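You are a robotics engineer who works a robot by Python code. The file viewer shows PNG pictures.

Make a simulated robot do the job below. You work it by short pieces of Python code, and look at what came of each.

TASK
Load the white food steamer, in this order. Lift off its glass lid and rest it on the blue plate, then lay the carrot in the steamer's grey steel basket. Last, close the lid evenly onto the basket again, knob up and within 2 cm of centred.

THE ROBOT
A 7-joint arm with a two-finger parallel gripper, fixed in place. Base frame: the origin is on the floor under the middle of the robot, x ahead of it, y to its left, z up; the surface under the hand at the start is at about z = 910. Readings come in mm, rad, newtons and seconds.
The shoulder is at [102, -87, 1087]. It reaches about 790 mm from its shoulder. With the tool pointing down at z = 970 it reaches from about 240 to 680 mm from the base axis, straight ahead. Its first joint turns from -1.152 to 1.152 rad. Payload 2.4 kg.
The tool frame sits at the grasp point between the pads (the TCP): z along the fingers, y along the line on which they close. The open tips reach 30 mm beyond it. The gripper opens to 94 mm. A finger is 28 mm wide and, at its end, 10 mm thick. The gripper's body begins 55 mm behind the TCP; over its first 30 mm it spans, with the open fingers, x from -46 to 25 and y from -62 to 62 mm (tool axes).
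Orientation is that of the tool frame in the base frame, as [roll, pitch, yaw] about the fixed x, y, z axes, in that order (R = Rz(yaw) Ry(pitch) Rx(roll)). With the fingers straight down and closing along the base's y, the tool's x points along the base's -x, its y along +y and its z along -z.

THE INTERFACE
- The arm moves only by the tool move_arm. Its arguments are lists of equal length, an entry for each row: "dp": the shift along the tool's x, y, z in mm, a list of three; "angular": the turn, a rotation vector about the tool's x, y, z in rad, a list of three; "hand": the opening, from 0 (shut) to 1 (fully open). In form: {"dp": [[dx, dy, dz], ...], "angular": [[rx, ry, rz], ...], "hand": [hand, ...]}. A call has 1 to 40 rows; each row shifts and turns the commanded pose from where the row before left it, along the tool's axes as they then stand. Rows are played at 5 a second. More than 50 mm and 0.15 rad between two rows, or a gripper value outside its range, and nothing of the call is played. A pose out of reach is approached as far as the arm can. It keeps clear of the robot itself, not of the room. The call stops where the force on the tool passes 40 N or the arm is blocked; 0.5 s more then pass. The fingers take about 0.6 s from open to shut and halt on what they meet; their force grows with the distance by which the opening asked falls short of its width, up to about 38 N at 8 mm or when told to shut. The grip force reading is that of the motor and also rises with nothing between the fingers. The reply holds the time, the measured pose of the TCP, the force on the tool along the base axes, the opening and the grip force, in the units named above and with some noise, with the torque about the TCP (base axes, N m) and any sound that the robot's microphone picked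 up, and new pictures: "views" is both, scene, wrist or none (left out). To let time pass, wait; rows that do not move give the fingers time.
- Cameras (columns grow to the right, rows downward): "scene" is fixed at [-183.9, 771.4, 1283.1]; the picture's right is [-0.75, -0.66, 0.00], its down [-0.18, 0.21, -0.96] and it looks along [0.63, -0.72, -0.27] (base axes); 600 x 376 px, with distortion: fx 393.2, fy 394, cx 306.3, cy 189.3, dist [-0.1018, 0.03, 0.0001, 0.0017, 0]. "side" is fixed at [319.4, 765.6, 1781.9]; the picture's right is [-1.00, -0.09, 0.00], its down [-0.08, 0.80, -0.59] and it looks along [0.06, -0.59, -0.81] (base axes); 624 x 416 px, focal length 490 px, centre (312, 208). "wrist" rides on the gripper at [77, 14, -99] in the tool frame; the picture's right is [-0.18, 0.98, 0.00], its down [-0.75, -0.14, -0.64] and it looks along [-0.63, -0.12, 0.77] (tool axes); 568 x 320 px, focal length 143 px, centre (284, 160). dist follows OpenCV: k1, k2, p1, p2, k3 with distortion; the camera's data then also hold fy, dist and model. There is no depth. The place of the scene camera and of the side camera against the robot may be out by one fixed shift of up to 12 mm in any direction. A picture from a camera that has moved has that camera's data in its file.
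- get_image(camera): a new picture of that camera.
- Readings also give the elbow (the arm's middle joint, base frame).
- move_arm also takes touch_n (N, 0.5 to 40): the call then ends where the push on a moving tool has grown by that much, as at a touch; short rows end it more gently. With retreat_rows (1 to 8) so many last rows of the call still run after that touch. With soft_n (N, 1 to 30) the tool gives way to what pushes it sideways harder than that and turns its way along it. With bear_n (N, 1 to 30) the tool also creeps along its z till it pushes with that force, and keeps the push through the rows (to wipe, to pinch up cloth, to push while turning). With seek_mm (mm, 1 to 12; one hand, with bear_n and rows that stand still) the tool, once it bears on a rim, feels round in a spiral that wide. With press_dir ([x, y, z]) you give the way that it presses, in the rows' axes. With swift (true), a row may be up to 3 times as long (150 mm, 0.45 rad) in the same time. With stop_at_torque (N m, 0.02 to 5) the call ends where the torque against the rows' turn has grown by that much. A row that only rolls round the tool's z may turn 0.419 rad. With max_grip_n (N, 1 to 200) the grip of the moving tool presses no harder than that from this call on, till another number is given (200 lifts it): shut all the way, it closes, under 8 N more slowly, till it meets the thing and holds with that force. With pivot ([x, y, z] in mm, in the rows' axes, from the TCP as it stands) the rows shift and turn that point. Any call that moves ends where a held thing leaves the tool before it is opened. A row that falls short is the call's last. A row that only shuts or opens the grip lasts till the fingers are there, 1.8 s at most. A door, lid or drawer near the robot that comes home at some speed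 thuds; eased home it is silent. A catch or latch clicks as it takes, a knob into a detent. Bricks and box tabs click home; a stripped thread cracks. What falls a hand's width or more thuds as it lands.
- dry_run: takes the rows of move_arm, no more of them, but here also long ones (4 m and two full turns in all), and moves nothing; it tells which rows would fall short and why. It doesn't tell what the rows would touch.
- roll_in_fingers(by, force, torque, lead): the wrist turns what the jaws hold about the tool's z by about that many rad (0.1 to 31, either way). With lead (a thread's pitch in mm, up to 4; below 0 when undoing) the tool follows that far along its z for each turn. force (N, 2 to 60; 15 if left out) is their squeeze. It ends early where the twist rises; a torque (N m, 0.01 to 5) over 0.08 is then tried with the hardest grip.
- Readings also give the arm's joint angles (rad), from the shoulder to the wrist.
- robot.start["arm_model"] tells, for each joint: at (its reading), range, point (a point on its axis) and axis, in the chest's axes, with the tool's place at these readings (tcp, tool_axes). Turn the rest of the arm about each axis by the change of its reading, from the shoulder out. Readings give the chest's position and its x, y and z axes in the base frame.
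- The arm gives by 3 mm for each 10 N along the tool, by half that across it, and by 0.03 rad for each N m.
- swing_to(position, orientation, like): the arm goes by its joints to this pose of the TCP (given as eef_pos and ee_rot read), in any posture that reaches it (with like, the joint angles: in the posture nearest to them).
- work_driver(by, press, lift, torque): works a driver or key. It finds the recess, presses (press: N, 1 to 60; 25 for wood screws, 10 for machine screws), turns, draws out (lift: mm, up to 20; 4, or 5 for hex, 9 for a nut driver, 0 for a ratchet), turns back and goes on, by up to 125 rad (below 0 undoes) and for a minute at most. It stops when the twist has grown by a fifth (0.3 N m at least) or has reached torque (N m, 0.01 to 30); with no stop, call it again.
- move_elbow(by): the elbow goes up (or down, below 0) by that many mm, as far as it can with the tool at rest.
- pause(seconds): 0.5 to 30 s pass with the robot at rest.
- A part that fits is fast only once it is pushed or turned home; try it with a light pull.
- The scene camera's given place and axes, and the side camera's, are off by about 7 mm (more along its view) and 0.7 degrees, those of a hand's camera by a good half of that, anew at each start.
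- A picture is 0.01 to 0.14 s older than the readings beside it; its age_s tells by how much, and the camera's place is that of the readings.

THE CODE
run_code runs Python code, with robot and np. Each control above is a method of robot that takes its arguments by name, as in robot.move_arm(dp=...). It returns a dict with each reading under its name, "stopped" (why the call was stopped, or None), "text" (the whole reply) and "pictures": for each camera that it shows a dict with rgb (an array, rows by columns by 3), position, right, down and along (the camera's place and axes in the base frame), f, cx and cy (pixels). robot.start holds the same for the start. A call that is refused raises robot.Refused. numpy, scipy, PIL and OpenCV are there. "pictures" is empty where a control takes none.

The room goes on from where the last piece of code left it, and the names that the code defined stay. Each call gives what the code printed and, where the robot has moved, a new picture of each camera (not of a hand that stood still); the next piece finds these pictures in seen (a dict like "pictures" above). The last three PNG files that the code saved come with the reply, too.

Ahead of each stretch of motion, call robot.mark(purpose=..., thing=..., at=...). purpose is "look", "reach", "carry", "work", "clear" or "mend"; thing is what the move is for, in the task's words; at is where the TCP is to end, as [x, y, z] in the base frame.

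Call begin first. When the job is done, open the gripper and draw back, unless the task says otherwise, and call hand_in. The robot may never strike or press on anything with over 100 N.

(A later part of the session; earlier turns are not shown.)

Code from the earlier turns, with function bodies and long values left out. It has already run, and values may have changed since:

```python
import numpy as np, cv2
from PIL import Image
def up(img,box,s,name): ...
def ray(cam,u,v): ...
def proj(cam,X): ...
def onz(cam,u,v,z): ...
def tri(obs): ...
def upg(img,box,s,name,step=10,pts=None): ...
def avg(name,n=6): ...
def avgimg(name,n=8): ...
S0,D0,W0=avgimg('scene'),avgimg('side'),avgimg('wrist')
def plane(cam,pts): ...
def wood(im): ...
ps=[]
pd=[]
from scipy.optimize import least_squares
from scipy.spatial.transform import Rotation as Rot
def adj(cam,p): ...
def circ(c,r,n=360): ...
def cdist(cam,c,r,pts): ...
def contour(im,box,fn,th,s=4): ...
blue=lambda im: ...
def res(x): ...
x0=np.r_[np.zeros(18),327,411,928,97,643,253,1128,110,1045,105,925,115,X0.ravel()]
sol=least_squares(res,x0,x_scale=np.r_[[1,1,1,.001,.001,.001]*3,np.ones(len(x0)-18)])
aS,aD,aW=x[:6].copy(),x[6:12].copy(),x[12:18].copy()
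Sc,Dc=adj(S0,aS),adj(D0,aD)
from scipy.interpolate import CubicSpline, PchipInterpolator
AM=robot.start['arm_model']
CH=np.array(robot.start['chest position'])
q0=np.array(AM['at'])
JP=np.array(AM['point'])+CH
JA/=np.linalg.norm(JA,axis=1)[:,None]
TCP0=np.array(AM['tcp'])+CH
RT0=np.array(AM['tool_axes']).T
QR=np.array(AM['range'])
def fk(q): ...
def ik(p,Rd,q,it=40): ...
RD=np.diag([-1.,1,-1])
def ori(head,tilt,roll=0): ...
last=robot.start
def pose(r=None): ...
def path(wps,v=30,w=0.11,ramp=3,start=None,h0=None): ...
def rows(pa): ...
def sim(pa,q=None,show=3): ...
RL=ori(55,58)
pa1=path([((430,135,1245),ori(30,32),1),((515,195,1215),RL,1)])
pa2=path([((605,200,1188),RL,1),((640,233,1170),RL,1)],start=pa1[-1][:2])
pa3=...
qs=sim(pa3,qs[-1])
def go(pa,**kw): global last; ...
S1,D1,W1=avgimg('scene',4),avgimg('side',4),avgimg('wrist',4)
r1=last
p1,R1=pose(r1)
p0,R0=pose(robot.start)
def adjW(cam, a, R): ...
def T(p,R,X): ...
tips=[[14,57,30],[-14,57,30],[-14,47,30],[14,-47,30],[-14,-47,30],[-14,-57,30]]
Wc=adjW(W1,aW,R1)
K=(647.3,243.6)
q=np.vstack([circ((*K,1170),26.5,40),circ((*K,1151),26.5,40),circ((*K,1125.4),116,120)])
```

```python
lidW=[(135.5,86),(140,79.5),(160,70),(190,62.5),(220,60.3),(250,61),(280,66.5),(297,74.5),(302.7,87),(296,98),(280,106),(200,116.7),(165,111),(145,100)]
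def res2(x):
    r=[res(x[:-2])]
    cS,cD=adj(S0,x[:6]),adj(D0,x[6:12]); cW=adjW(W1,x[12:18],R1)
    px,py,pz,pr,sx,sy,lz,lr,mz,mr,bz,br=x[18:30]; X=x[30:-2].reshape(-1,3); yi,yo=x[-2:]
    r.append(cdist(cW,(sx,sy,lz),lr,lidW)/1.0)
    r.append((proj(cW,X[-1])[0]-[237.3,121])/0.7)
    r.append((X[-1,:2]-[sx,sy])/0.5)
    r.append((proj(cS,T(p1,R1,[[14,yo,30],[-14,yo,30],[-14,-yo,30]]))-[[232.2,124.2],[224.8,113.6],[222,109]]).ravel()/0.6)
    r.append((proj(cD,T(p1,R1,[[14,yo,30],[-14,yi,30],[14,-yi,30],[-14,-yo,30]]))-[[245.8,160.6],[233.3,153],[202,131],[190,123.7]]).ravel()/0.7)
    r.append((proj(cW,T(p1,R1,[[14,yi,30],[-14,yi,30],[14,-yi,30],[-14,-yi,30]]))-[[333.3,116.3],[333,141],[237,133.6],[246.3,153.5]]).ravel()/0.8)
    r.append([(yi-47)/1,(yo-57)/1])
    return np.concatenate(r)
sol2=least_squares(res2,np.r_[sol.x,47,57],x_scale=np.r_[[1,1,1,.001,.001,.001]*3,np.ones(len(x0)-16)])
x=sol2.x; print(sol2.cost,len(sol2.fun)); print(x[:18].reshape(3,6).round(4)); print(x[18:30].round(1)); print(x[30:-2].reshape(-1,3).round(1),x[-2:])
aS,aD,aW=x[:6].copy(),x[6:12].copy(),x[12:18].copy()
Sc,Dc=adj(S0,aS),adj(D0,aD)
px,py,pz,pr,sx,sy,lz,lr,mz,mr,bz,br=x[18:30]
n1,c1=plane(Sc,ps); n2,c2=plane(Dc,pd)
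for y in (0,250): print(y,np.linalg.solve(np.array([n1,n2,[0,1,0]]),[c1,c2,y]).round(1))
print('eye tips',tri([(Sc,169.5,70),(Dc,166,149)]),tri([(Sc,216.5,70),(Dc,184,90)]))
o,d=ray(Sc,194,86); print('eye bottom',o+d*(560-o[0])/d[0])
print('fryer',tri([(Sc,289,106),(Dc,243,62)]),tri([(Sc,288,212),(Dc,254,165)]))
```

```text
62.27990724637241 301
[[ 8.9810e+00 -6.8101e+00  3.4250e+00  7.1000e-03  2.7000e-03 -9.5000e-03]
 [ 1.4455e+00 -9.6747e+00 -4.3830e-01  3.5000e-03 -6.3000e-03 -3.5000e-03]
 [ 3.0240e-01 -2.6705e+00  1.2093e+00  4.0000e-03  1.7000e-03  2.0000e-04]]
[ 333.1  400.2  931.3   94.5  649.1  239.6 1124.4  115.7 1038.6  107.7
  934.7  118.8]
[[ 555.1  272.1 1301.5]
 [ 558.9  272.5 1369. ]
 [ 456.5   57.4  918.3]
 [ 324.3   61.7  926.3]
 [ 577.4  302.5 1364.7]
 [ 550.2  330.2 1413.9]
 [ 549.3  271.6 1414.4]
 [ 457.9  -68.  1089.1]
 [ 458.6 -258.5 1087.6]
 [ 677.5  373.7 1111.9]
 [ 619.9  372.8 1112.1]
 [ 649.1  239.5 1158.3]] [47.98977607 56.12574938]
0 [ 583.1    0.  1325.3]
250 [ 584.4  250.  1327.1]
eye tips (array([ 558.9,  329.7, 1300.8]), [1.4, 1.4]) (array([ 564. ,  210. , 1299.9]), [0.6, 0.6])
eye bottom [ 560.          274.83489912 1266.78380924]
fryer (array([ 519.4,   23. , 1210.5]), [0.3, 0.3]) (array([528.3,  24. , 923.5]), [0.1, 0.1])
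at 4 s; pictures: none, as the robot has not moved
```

```python
C=np.array([649.1,239.6])
def boxp(xr,yr,zr,st=10):
    g=[np.linspace(a,b,max(2,int(np.ceil((b-a)/st))+1)) for a,b in (xr,yr,zr)]
    G=np.stack(np.meshgrid(*g,indexing='ij'),-1); m=np.ones(G.shape[:3],bool); m[1:-1,1:-1,1:-1]=False
    return np.c_[G[m],np.zeros(m.sum())]
def cylp(r,z0,z1):
    return np.array([[r*np.cos(a),r*np.sin(a),z,0] for a in np.linspace(0,6.283,20,endpoint=False) for z in np.linspace(z0,z1,4)])
def fingers(w):
    h=w/2
    return np.vstack([boxp((-14,14),(h,h+10),(0,30)),boxp((-14,14),(-h-10,-h),(0,30)),boxp((-15,15),(h,h+15),(-68,0)),boxp((-15,15),(-h-15,-h),(-68,0))])
BODY=np.vstack([boxp((-25,25),(-53,53),(-105,-55)),boxp((-47,-25),(-18,18),(-97,-55)),cylp(38,-137,-105),cylp(30,-175,-137),[[0,0,-198,40],[83,16,-108,21],[60,8,-115,8],[65,8,-130,6],[45,4,-125,12]]])
def sdbox(X,lo,hi):
    q=np.maximum(np.array(lo)-X,X-np.array(hi)); return np.linalg.norm(np.maximum(q,0),axis=1)+np.minimum(q.max(1),0)
def sd2(a,b): return np.hypot(np.maximum(a,0),np.maximum(b,0))+np.minimum(np.maximum(a,b),0)
def sd_charm(X):
    e=(X[:,1:]-[270,1301]); ab=np.array([61,37.]); k0=np.linalg.norm(e/ab,axis=1);k1=np.linalg.norm(e/ab**2,axis=1)+1e-9
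    return np.minimum(sd2(k0*(k0-1)/k1,np.abs(X[:,0]-561)-7),sdbox(X,(545,262,1330),(570,282,1550)))
def sd_cab(X): return sdbox(X,(578,-900,1326),(1000,900,2200))
def sd_fry(X): return np.minimum(sdbox(X,(497,-360,900),(900,30,1215)),sdbox(X,(450,-80,930),(510,-52,1095)))
def sd_pot(X,lid):
    r=np.linalg.norm(X[:,:2]-C,axis=1); z=X[:,2]
    h=np.minimum(sdbox(X,(618,104,1103),(680,134,1115)),sdbox(X,(618,345,1103),(680,376,1115)))
    base=sd2(r-119,z-1041)
    if lid: return np.minimum(np.minimum(h,base),sd2(r-116,z-(1142-15*np.minimum(r/116,1)**2)))
    return np.minimum(np.minimum(h,base),sd2(np.abs(r-108.5)-4.5,z-1123))
def clear(p,R,w,q=None,lid=True):
    H=np.vstack([fingers(w),BODY]); X=p+H[:,:3]@R.T; rad=H[:,3]
    if q is not None:
        J=fk(q)[2]; F=np.vstack([np.linspace(J[5],J[4],10),np.linspace(J[4],J[3],4),np.linspace(J[3],J[2],10)]); X=np.vstack([X,F]); rad=np.r_[rad,[36]*10,[45]*14]
    return dict(charm=(sd_charm(X)-rad).min(),cab=(sd_cab(X)-rad).min(),fry=(sd_fry(X)-rad).min(),pot=(sd_pot(X,lid)-rad).min(),top=(X[:,2]-910-rad).min())
def check(pa,lid=True,q=None,w=None,step=1):
    qs=sim(pa,q,show=0)
    for i,((p,R,h),q) in enumerate(zip(pa,qs)):
        if i%step==0 or i==len(pa)-1: print(i,p.round(0),q.round(2),{k:int(v) for k,v in clear(p,R,w or h*94,q,lid).items()})
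    return qs
def rad(h,r,z,c=C): return np.array([c[0]+r*np.cos(np.radians(h)),c[1]+r*np.sin(np.radians(h)),z])
G=rad(55,-12,1173.5); print(G)
pa2=path([(rad(55,-62,1186)+[-4,6,0],RL,1),(G,RL,1)],v=20)
qs=check(pa2)
print(clear(G+[0,0,25],RL,53,qs[-1]))
```

```text
[ 642.21708276  229.77017547 1173.5       ]
0 [ 515.  194. 1215.] [ 0.91 -1.35  0.3   1.63  1.05  0.5  -1.28] {'charm': 57, 'cab': 69, 'fry': 60, 'pot': 56, 'top': 164}
1 [ 519.  194. 1214.] [ 0.9  -1.34  0.31  1.61  1.05  0.5  -1.29] {'charm': 55, 'cab': 66, 'fry': 59, 'pot': 54, 'top': 164}
2 [ 528.  194. 1211.] [ 0.9  -1.33  0.34  1.59  1.05  0.51 -1.29] {'charm': 50, 'cab': 61, 'fry': 58, 'pot': 50, 'top': 164}
3 [ 542.  194. 1207.] [ 0.88 -1.3   0.38  1.54  1.05  0.53 -1.3 ] {'charm': 44, 'cab': 55, 'fry': 55, 'pot': 45, 'top': 164}
4 [ 560.  194. 1202.] [ 0.87 -1.26  0.43  1.48  1.05  0.55 -1.31] {'charm': 36, 'cab': 48, 'fry': 46, 'pot': 37, 'top': 164}
5 [ 578.  194. 1197.] [ 0.84 -1.22  0.49  1.42  1.05  0.57 -1.31] {'charm': 32, 'cab': 42, 'fry': 41, 'pot': 31, 'top': 164}
6 [ 596.  194. 1191.] [ 0.82 -1.18  0.54  1.35  1.04  0.59 -1.31] {'charm': 35, 'cab': 42, 'fry': 41, 'pot': 24, 'top': 164}
7 [ 613.  196. 1185.] [ 0.79 -1.13  0.59  1.29  1.03  0.61 -1.3 ] {'charm': 42, 'cab': 31, 'fry': 39, 'pot': 18, 'top': 164}
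8 [ 627.  207. 1180.] [ 0.74 -1.09  0.64  1.23  1.01  0.61 -1.27] {'charm': 42, 'cab': 22, 'fry': 39, 'pot': 12, 'top': 164}
9 [ 635.  218. 1176.] [ 0.7  -1.06  0.67  1.19  0.99  0.61 -1.25] {'charm': 39, 'cab': 19, 'fry': 43, 'pot': 9, 'top': 164}
10 [ 640.  226. 1174.] [ 0.67 -1.04  0.69  1.16  0.98  0.6  -1.23] {'charm': 36, 'cab': 17, 'fry': 46, 'pot': 7, 'top': 164}
11 [ 642.  230. 1174.] [ 0.66 -1.04  0.7   1.15  0.98  0.6  -1.22] {'charm': 34, 'cab': 17, 'fry': 48, 'pot': 6, 'top': 164}
{'charm': np.float64(16.248563985512806), 'cab': np.float64(-0.7608605029522124), 'fry': np.float64(52.2459003972763), 'pot': np.float64(29.553011272637832), 'top': np.float64(164.79999999999995)}
at 4 s; pictures: none, as the robot has not moved
```

```python
def lidgrasp(h,t):
    s,c=np.sin(np.radians(t)),np.cos(np.radians(t))
    return rad(h,7-(30*s-14*c),1145.5+30*c+14*s),ori(h,t)
for h in (50,55,60,65):
    for t in (60,63,66):
        g,R=lidgrasp(h,t); q,e=ik(g,R,qs[-1]); q2,e=ik(g+[0,0,25],R,q)
        print(h,t,g.round(1),{k:int(v) for k,v in clear(g,R,94,q).items()},{k:int(v) for k,v in clear(g+[0,0,25],R,53,q2).items()}, 'cam',int(sd_pot(T(g,R,[83,16,-108]),True)[0]-21))
```

```text
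50 60 [ 641.4  230.4 1172.6] {'charm': 34, 'cab': 31, 'fry': 49, 'pot': 6, 'top': 164} {'charm': 15, 'cab': 15, 'fry': 66, 'pot': 29, 'top': 164} cam 21
50 63 [ 640.5  229.4 1171.6] {'charm': 38, 'cab': 42, 'fry': 39, 'pot': 6, 'top': 164} {'charm': 20, 'cab': 24, 'fry': 56, 'pot': 29, 'top': 164} cam 16
50 66 [ 639.6  228.3 1170.5] {'charm': 42, 'cab': 52, 'fry': 29, 'pot': 6, 'top': 164} {'charm': 26, 'cab': 34, 'fry': 45, 'pot': 27, 'top': 164} cam 13
55 60 [ 642.2  229.8 1172.6] {'charm': 38, 'cab': 24, 'fry': 42, 'pot': 6, 'top': 164} {'charm': 19, 'cab': 5, 'fry': 60, 'pot': 29, 'top': 164} cam 21
55 63 [ 641.4  228.6 1171.6] {'charm': 43, 'cab': 34, 'fry': 31, 'pot': 6, 'top': 164} {'charm': 24, 'cab': 14, 'fry': 49, 'pot': 29, 'top': 164} cam 16
55 66 [ 640.7  227.5 1170.5] {'charm': 47, 'cab': 45, 'fry': 21, 'pot': 6, 'top': 164} {'charm': 29, 'cab': 24, 'fry': 38, 'pot': 27, 'top': 164} cam 13
60 60 [ 643.1  229.2 1172.6] {'charm': 42, 'cab': 18, 'fry': 36, 'pot': 6, 'top': 164} {'charm': 23, 'cab': -4, 'fry': 56, 'pot': 29, 'top': 164} cam 21
60 63 [ 642.4  228.  1171.6] {'charm': 48, 'cab': 28, 'fry': 24, 'pot': 6, 'top': 164} {'charm': 28, 'cab': 6, 'fry': 44, 'pot': 29, 'top': 164} cam 16
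60 66 [ 641.7  226.9 1170.5] {'charm': 52, 'cab': 39, 'fry': 13, 'pot': 6, 'top': 164} {'charm': 33, 'cab': 16, 'fry': 33, 'pot': 27, 'top': 164} cam 13
65 60 [ 644.   228.7 1172.6] {'charm': 46, 'cab': 14, 'fry': 31, 'pot': 6, 'top': 164} {'charm': 27, 'cab': -9, 'fry': 52, 'pot': 29, 'top': 164} cam 21
65 63 [ 643.4  227.5 1171.6] {'charm': 52, 'cab': 25, 'fry': 19, 'pot': 6, 'top': 164} {'charm': 32, 'cab': 0, 'fry': 40, 'pot': 29, 'top': 164} cam 16
65 66 [ 642.9  226.3 1170.5] {'charm': 57, 'cab': 35, 'fry': 8, 'pot': 6, 'top': 164} {'charm': 36, 'cab': 11, 'fry': 29, 'pot': 27, 'top': 164} cam 13
at 4 s; pictures: none, as the robot has not moved
```

```python
G,RL=lidgrasp(50,64); print(G)
pa2=path([(rad(50,-62,1183)+[-5,6,0],RL,1),(G,RL,1)],v=20)
qs=check(pa2,step=2)
dr=robot.dry_run(**rows(pa2))['text']; print(dr)
assert 'every row' in dr
robot.mark(purpose='reach',thing='glass lid',at=G.tolist())
go(pa2)
S2,D2,W2=avgimg('scene',4),avgimg('side',4),avgimg('wrist',4); r2=last
p2,R2=pose()
q=np.vstack([circ((*C,1168),26.5,40),circ((*C,1149),26.5,40),circ((*C,1124.4),115.7,120)])
upg(W2['rgb'],(120,40,440,240),4,'a.png',pts=proj(adjW(W2,aW,R2),q[:80]))
upg(D2['rgb'],(100,60,280,240),6,'b.png')
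upg(S2['rgb'],(130,40,300,170),8,'c.png')
```

```text
[ 640.21241655  229.0081905  1171.23425105]
0 [ 515.  194. 1215.] [ 0.91 -1.35  0.3   1.63  1.05  0.5  -1.28] {'charm': 57, 'cab': 69, 'fry': 60, 'pot': 56, 'top': 164}
2 [ 528.  194. 1210.] [ 0.92 -1.36  0.34  1.6   1.11  0.48 -1.34] {'charm': 53, 'cab': 65, 'fry': 56, 'pot': 50, 'top': 164}
4 [ 557.  194. 1199.] [ 0.94 -1.36  0.44  1.53  1.25  0.45 -1.47] {'charm': 42, 'cab': 59, 'fry': 49, 'pot': 36, 'top': 164}
6 [ 591.  197. 1187.] [ 0.94 -1.34  0.55  1.42  1.34  0.44 -1.54] {'charm': 39, 'cab': 55, 'fry': 29, 'pot': 23, 'top': 164}
8 [ 623.  209. 1177.] [ 0.85 -1.24  0.64  1.31  1.3   0.45 -1.5 ] {'charm': 43, 'cab': 53, 'fry': 24, 'pot': 11, 'top': 164}
10 [ 637.  226. 1172.] [ 0.78 -1.19  0.68  1.25  1.27  0.44 -1.46] {'charm': 40, 'cab': 46, 'fry': 33, 'pot': 6, 'top': 164}
11 [ 640.  229. 1171.] [ 0.77 -1.17  0.69  1.24  1.26  0.44 -1.45] {'charm': 39, 'cab': 45, 'fry': 36, 'pot': 6, 'top': 164}
every row is in reach
time: 6.2
eef_pos: [639.9, 229.2, 1170.6]
ee_rot: [3.128, 1.116, -2.278]
force: [-0.3, 0.2, -0.4]
ft_torque: [-0.02, 0.0, 0.03]
grip_width: 94.3
grasp_force: 0.0
joint angles: [0.757, -1.162, 0.695, 1.234, 1.262, 0.442, -1.445]
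elbow: [287.3, -10.8, 1330.6]
joints allow a turn about the tool's z of: [4.712, -1.92]
chest position: [-0.1, 1.1, 1119.8]
chest axes: [[1.0, 0.0, 0.0], [0.0, 1.0, 0.0], [0.0, 0.0, 1.0]]
at 6 s; pictures: scene, wrist, side, a.png, b.png, c.png
```

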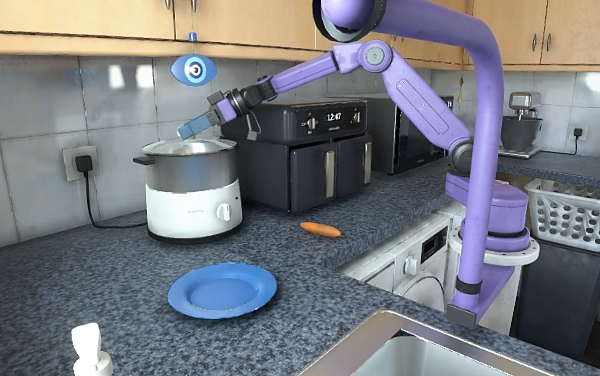

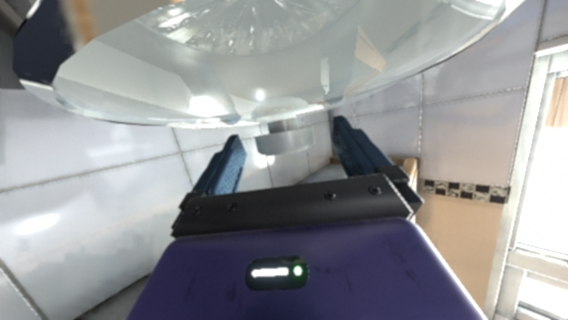

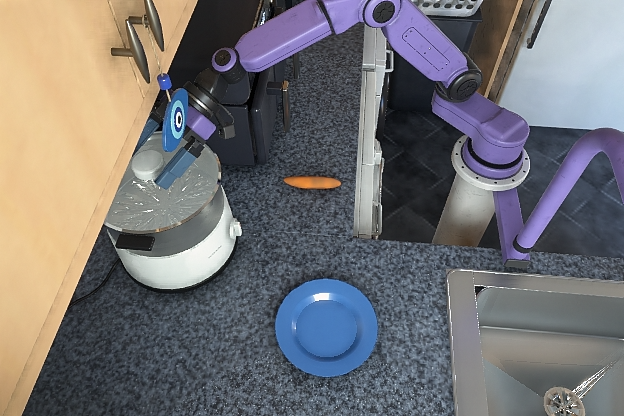

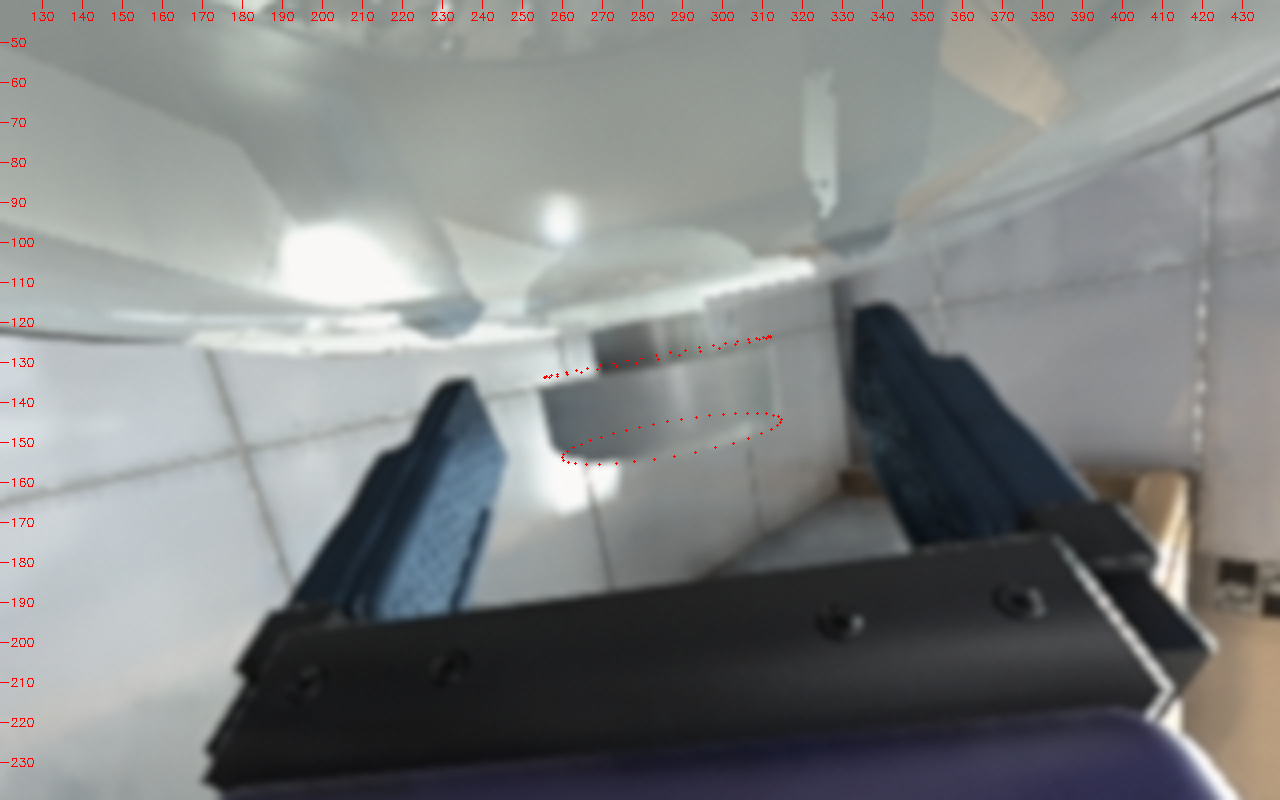

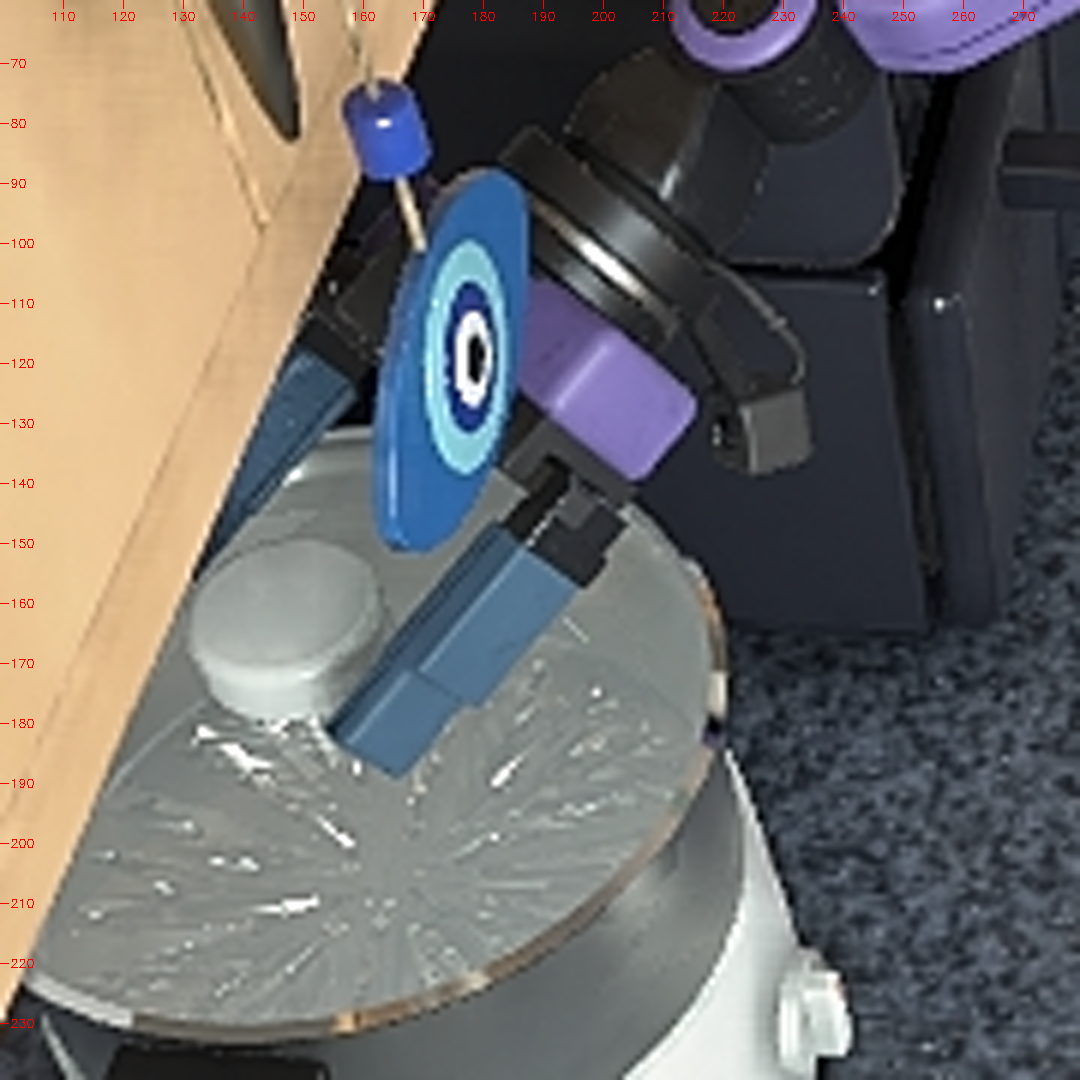

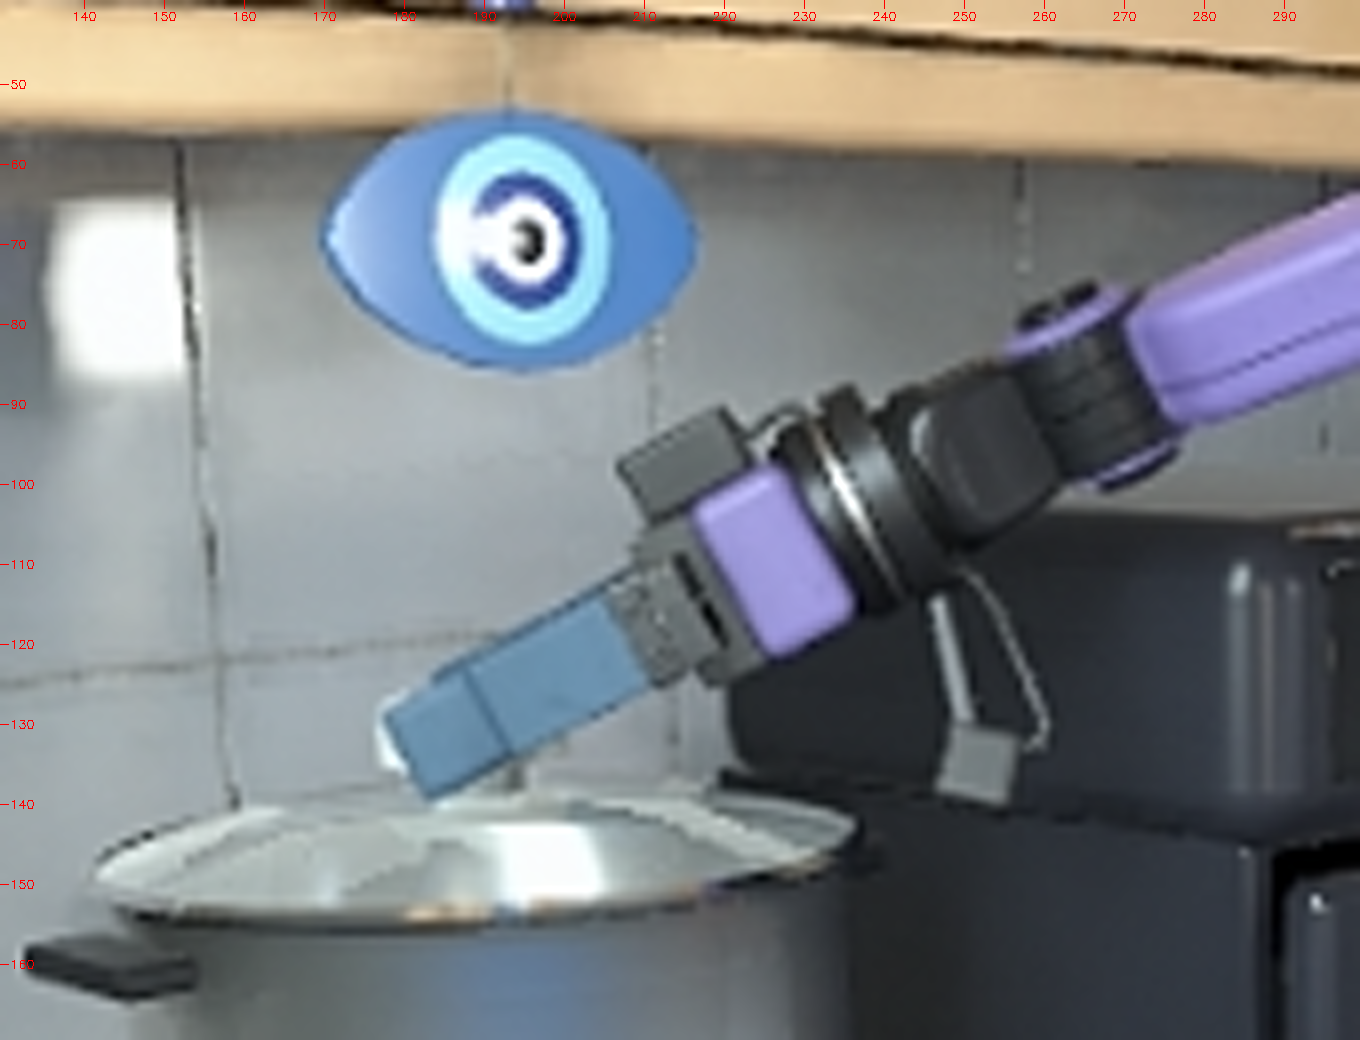

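```python
pG,RG=pose()
robot.mark(purpose='reach',thing='glass lid',at=pG.tolist())
last=robot.move_arm(dp=[[0,0,0]],angular=[[0,0,0]],hand=[0]); print(last['text'])
assert 45<last['grip_width']<58
pG,RG=pose()
robot.mark(purpose='carry',thing='glass lid',at=[331,387,975])
go(path([(pG+[0,0,26],RG,0)],v=10,ramp=2))
S3,D3,W3=avgimg('scene',4),avgimg('side',4),avgimg('wrist',4); r3=last
upg(S3['rgb'],(130,40,300,170),8,'c.png')
```

```text
time: 7.4
eef_pos: [639.4, 229.6, 1170.5]
ee_rot: [3.13, 1.117, -2.28]
force: [0.2, -0.1, 0.3]
mean force: [0.01, 0.14, 0.21]
ft_torque: [0.0, -0.01, -0.04]
grip_width: 55.0
grasp_force: 35.4
joint angles: [0.757, -1.166, 0.693, 1.236, 1.264, 0.44, -1.445]
elbow: [287.3, -10.8, 1330.6]
joints allow a turn about the tool's z of: [4.712, -1.92]
chest position: [-0.1, 1.1, 1119.8]
chest axes: [[1.0, 0.0, 0.0], [0.0, 1.0, 0.0], [0.0, 0.0, 1.0]]
time: 8.9
eef_pos: [639.1, 230.5, 1198.0]
ee_rot: [3.128, 1.12, -2.279]
force: [0.2, 0.7, 0.8]
ft_torque: [0.01, 0.0, -0.01]
grip_width: 55.6
grasp_force: 0.0
joint angles: [0.691, -1.091, 0.637, 1.236, 1.161, 0.468, -1.333]
elbow: [284.0, -12.3, 1336.6]
joints allow a turn about the tool's z of: [4.712, -1.92]
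chest position: [-0.1, 1.1, 1119.8]
chest axes: [[1.0, 0.0, 0.0], [0.0, 1.0, 0.0], [0.0, 0.0, 1.0]]
at 9 s; pictures: scene, wrist, side, c.png
```

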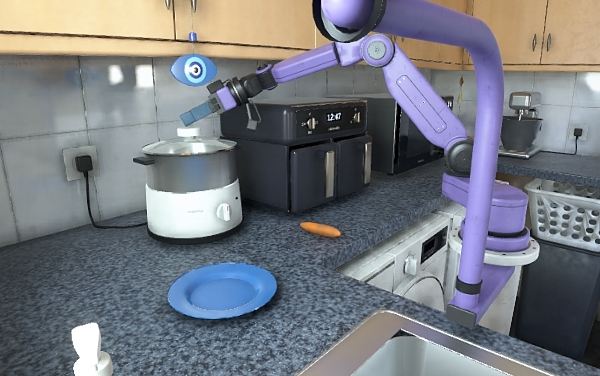

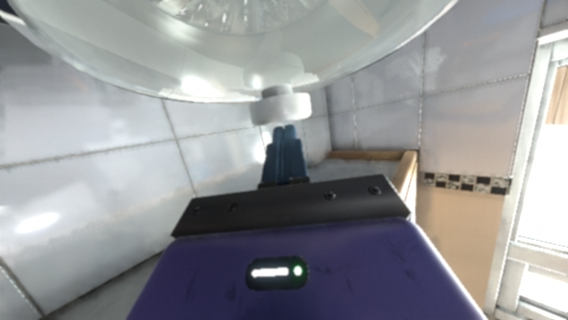

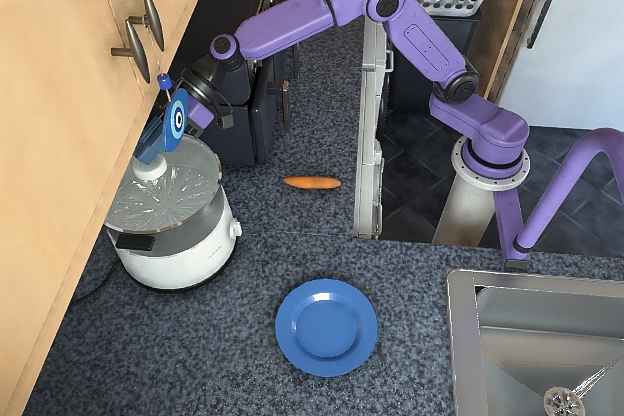

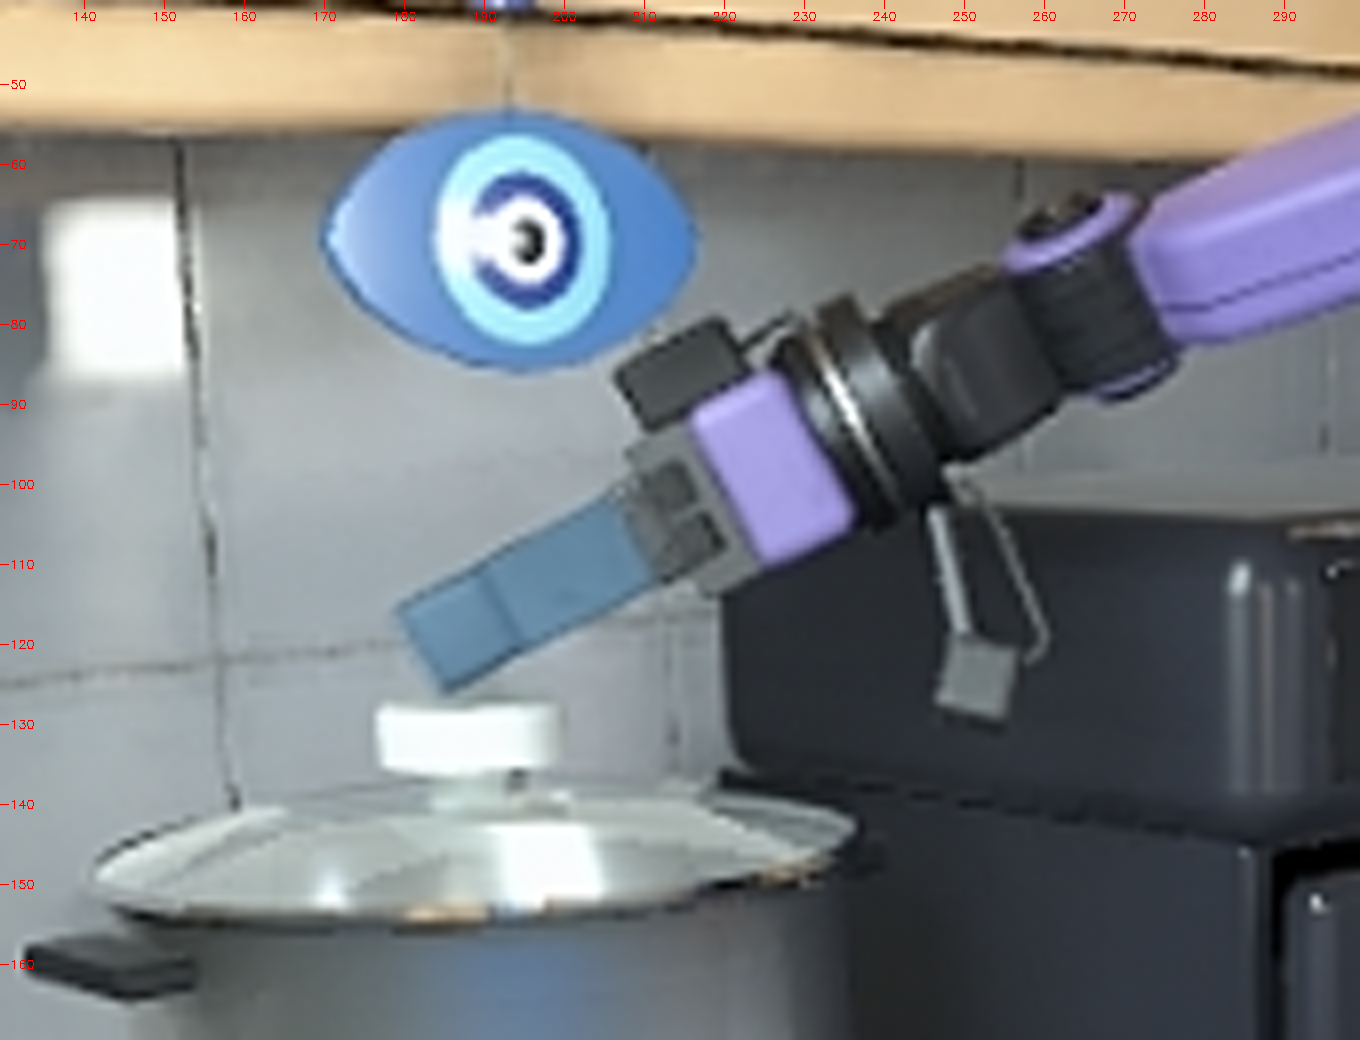

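```python
print(r3['stopped'], r3.keys())
print(rows(path([(pG+[0,0,26],RG,0)],v=10,ramp=2,start=(pG,RG))))
last=robot.pause(seconds=0.5); print(last['text'])
S3,D3,W3=avgimg('scene',6),avgimg('side',6),avgimg('wrist',6)
p3,R3=pose()
q=np.vstack([circ((*C,1168),27.5,40),circ((*C,1150),27.5,40),circ((*C,1124.4),115.7,120)])
upg(W3['rgb'],(120,20,440,220),4,'a.png',pts=proj(adjW(W3,aW,R3),q))
def sbs(ims,box,s,name):
    x0,y0,x1,y1=box
    Image.fromarray(np.hstack([cv2.resize(i[y0:y1,x0:x1],None,fx=s,fy=s,interpolation=cv2.INTER_CUBIC) for i in ims])).save(name)
df=lambda a,b: np.clip(128+2*(a['rgb'].astype(int)-b['rgb']),0,255).astype(np.uint8)
sbs([D2['rgb'],D3['rgb'],df(D3,D2)],(100,120,250,300),3.5,'b.png')
sbs([S2['rgb'],S3['rgb'],df(S3,S2)],(128,110,250,250),4.3,'c.png')
```

```text
None dict_keys(['stopped', 'text', 'time', 'eef_pos', 'ee_rot', 'force', 'ft_torque', 'grip_width', 'grasp_force', 'joint angles', 'elbow', "joints allow a turn about the tool's z of", 'chest position', 'chest axes', 'pictures'])
{'dp': [[-2.596502556120202, 0.01468099455444091, -1.2663482762676186], [-5.193005112240407, 0.029361989108882137, -2.5326965525352403], [-7.78950766836061, 0.04404298366332321, -3.7990448288028604], [-5.193005112240407, 0.029361989108882137, -2.5326965525352403], [-2.596502556119999, 0.014680994554439913, -1.2663482762675204]], 'angular': [[4.715273121212016e-18, 2.104509207440383e-16, 8.106388572921081e-17], [0.0, 0.0, 0.0], [0.0, 0.0, 0.0], [0.0, 0.0, 0.0], [0.0, 0.0, 0.0]], 'hand': [0.0, 0.0, 0.0, 0.0, 0.0]}
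time: 9.9
eef_pos: [639.1, 230.4, 1197.9]
ee_rot: [3.127, 1.119, -2.282]
force: [-0.4, -0.7, -0.1]
mean force: [0.0, -0.02, -0.08]
ft_torque: [0.02, 0.03, -0.01]
grip_width: 0.0
grasp_force: 30.2
joint angles: [0.693, -1.091, 0.637, 1.236, 1.161, 0.468, -1.333]
elbow: [284.0, -12.3, 1336.6]
chest position: [-0.1, 1.1, 1119.8]
chest axes: [[1.0, 0.0, 0.0], [0.0, 1.0, 0.0], [0.0, 0.0, 1.0]]
at 10 s; pictures: scene, wrist, side, a.png, b.png, c.png
```

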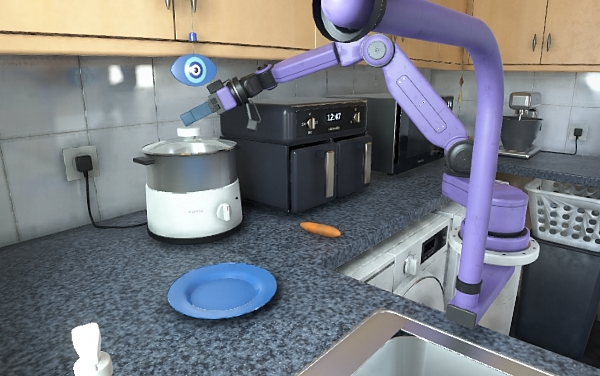

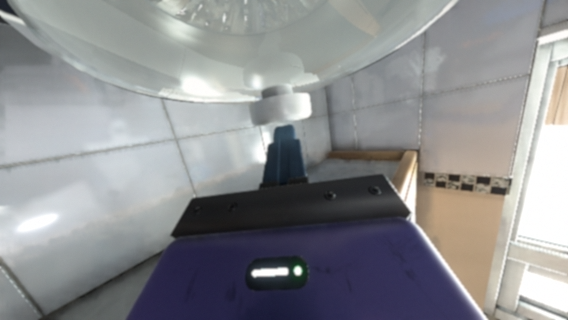

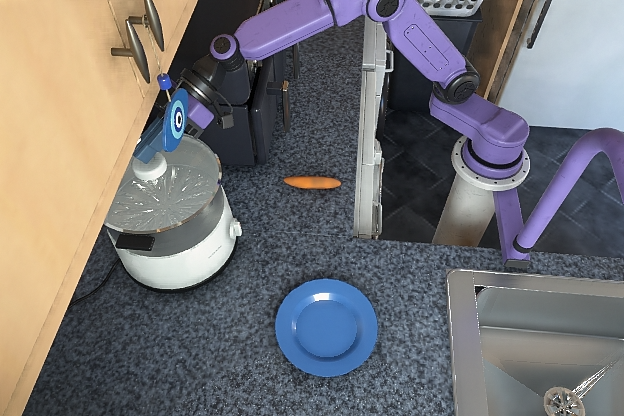

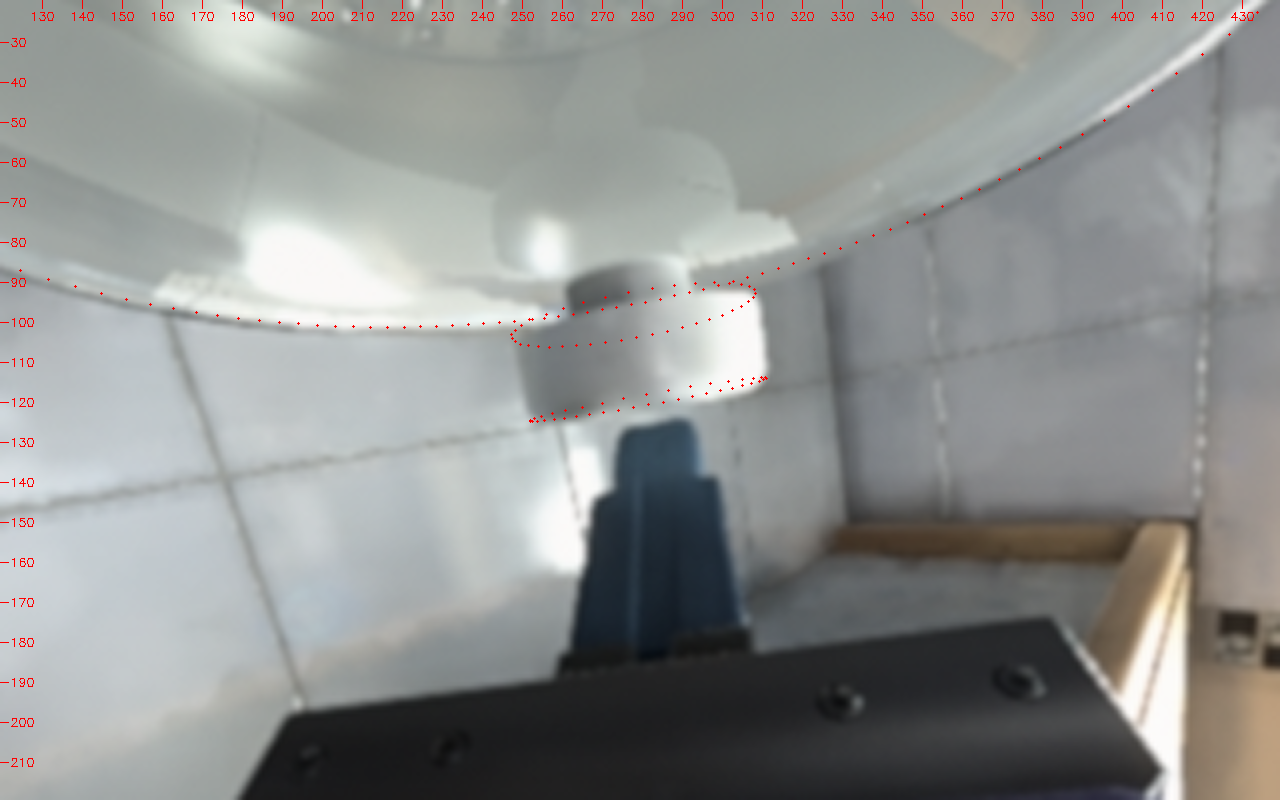

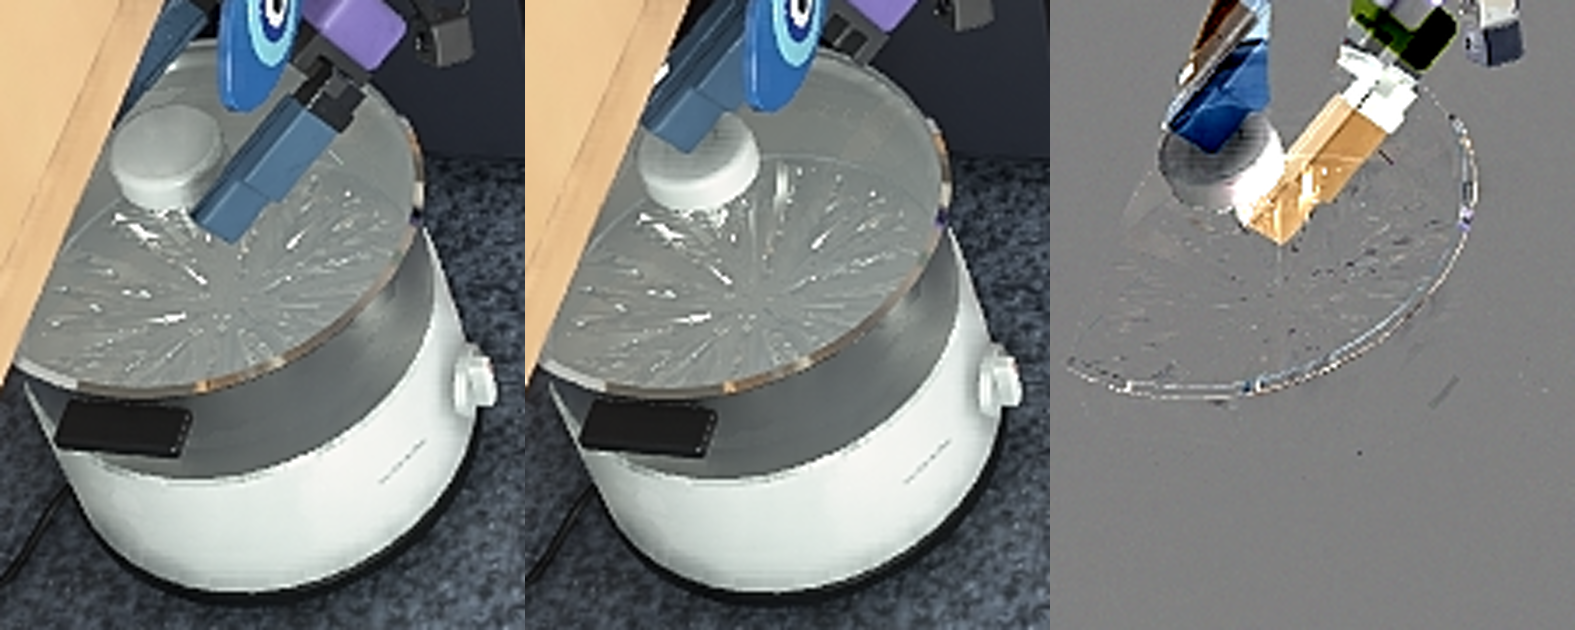

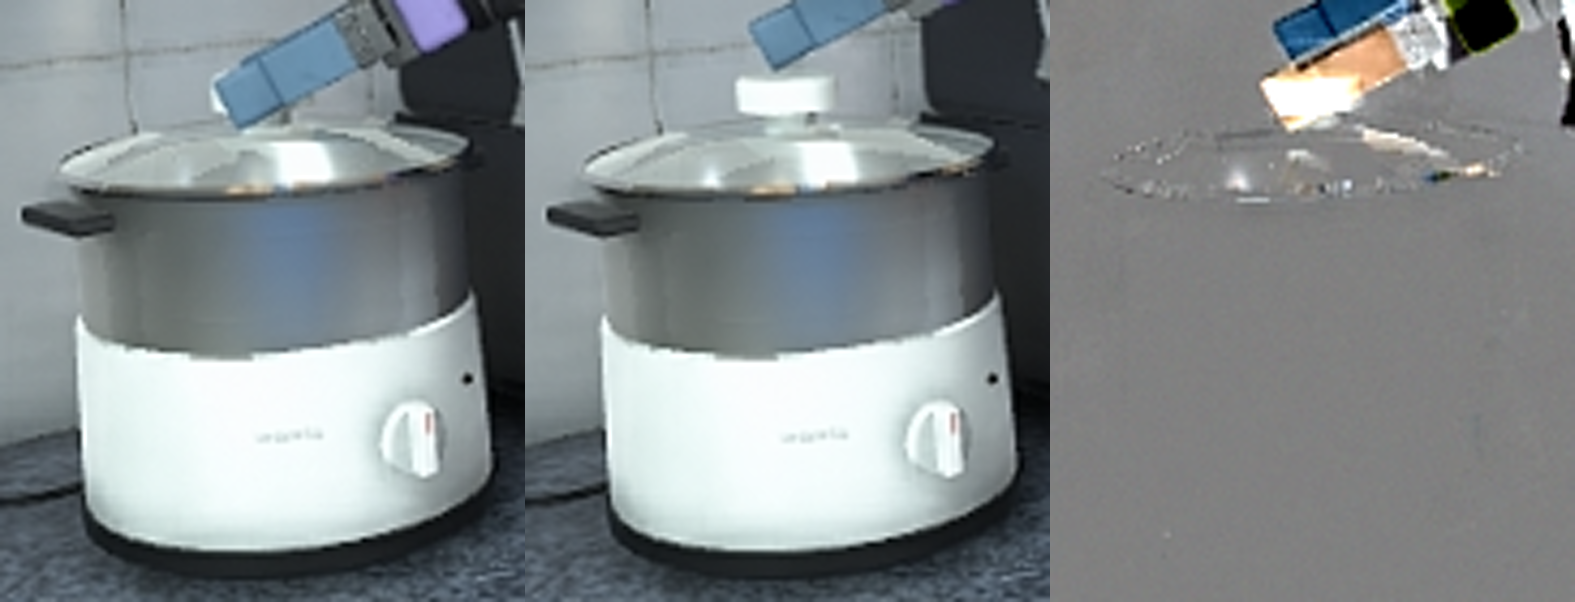

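```python
G2=pG+np.array([np.cos(np.radians(50)),np.sin(np.radians(50)),0])*3+[0,0,-0.3]
robot.mark(purpose='mend',thing='glass lid',at=G2.tolist())
p,R=pose()
pa=path([(G2,RL,0.85)],v=10,ramp=2)
pa=[pa[0],(p,R,0.85)]+pa[1:]+[(G2,RL,0.85),(G2,RL,0),(G2,RL,0),(G2,RL,0)]
go(pa)
W4=avgimg('wrist',4); S4=avgimg('scene',4)
upg(W4['rgb'],(180,70,400,210),5,'a.png')
upg(S4['rgb'],(130,40,300,170),8,'c.png')
```

```text
time: 13.5
eef_pos: [642.3, 230.8, 1169.3]
ee_rot: [-3.137, 1.118, -2.264]
force: [0.0, -0.4, -0.3]
mean force: [-0.13, -0.08, -0.02]
ft_torque: [-0.02, 0.02, -0.03]
grip_width: 54.5
grasp_force: 37.9
joint angles: [0.752, -1.161, 0.702, 1.227, 1.262, 0.436, -1.45]
elbow: [290.2, -10.7, 1326.6]
joints allow a turn about the tool's z of: [4.712, -1.92]
chest position: [-0.1, 1.1, 1119.8]
chest axes: [[1.0, 0.0, 0.0], [0.0, 1.0, 0.0], [0.0, 0.0, 1.0]]
at 14 s; pictures: scene, wrist, side, a.png, c.png
```

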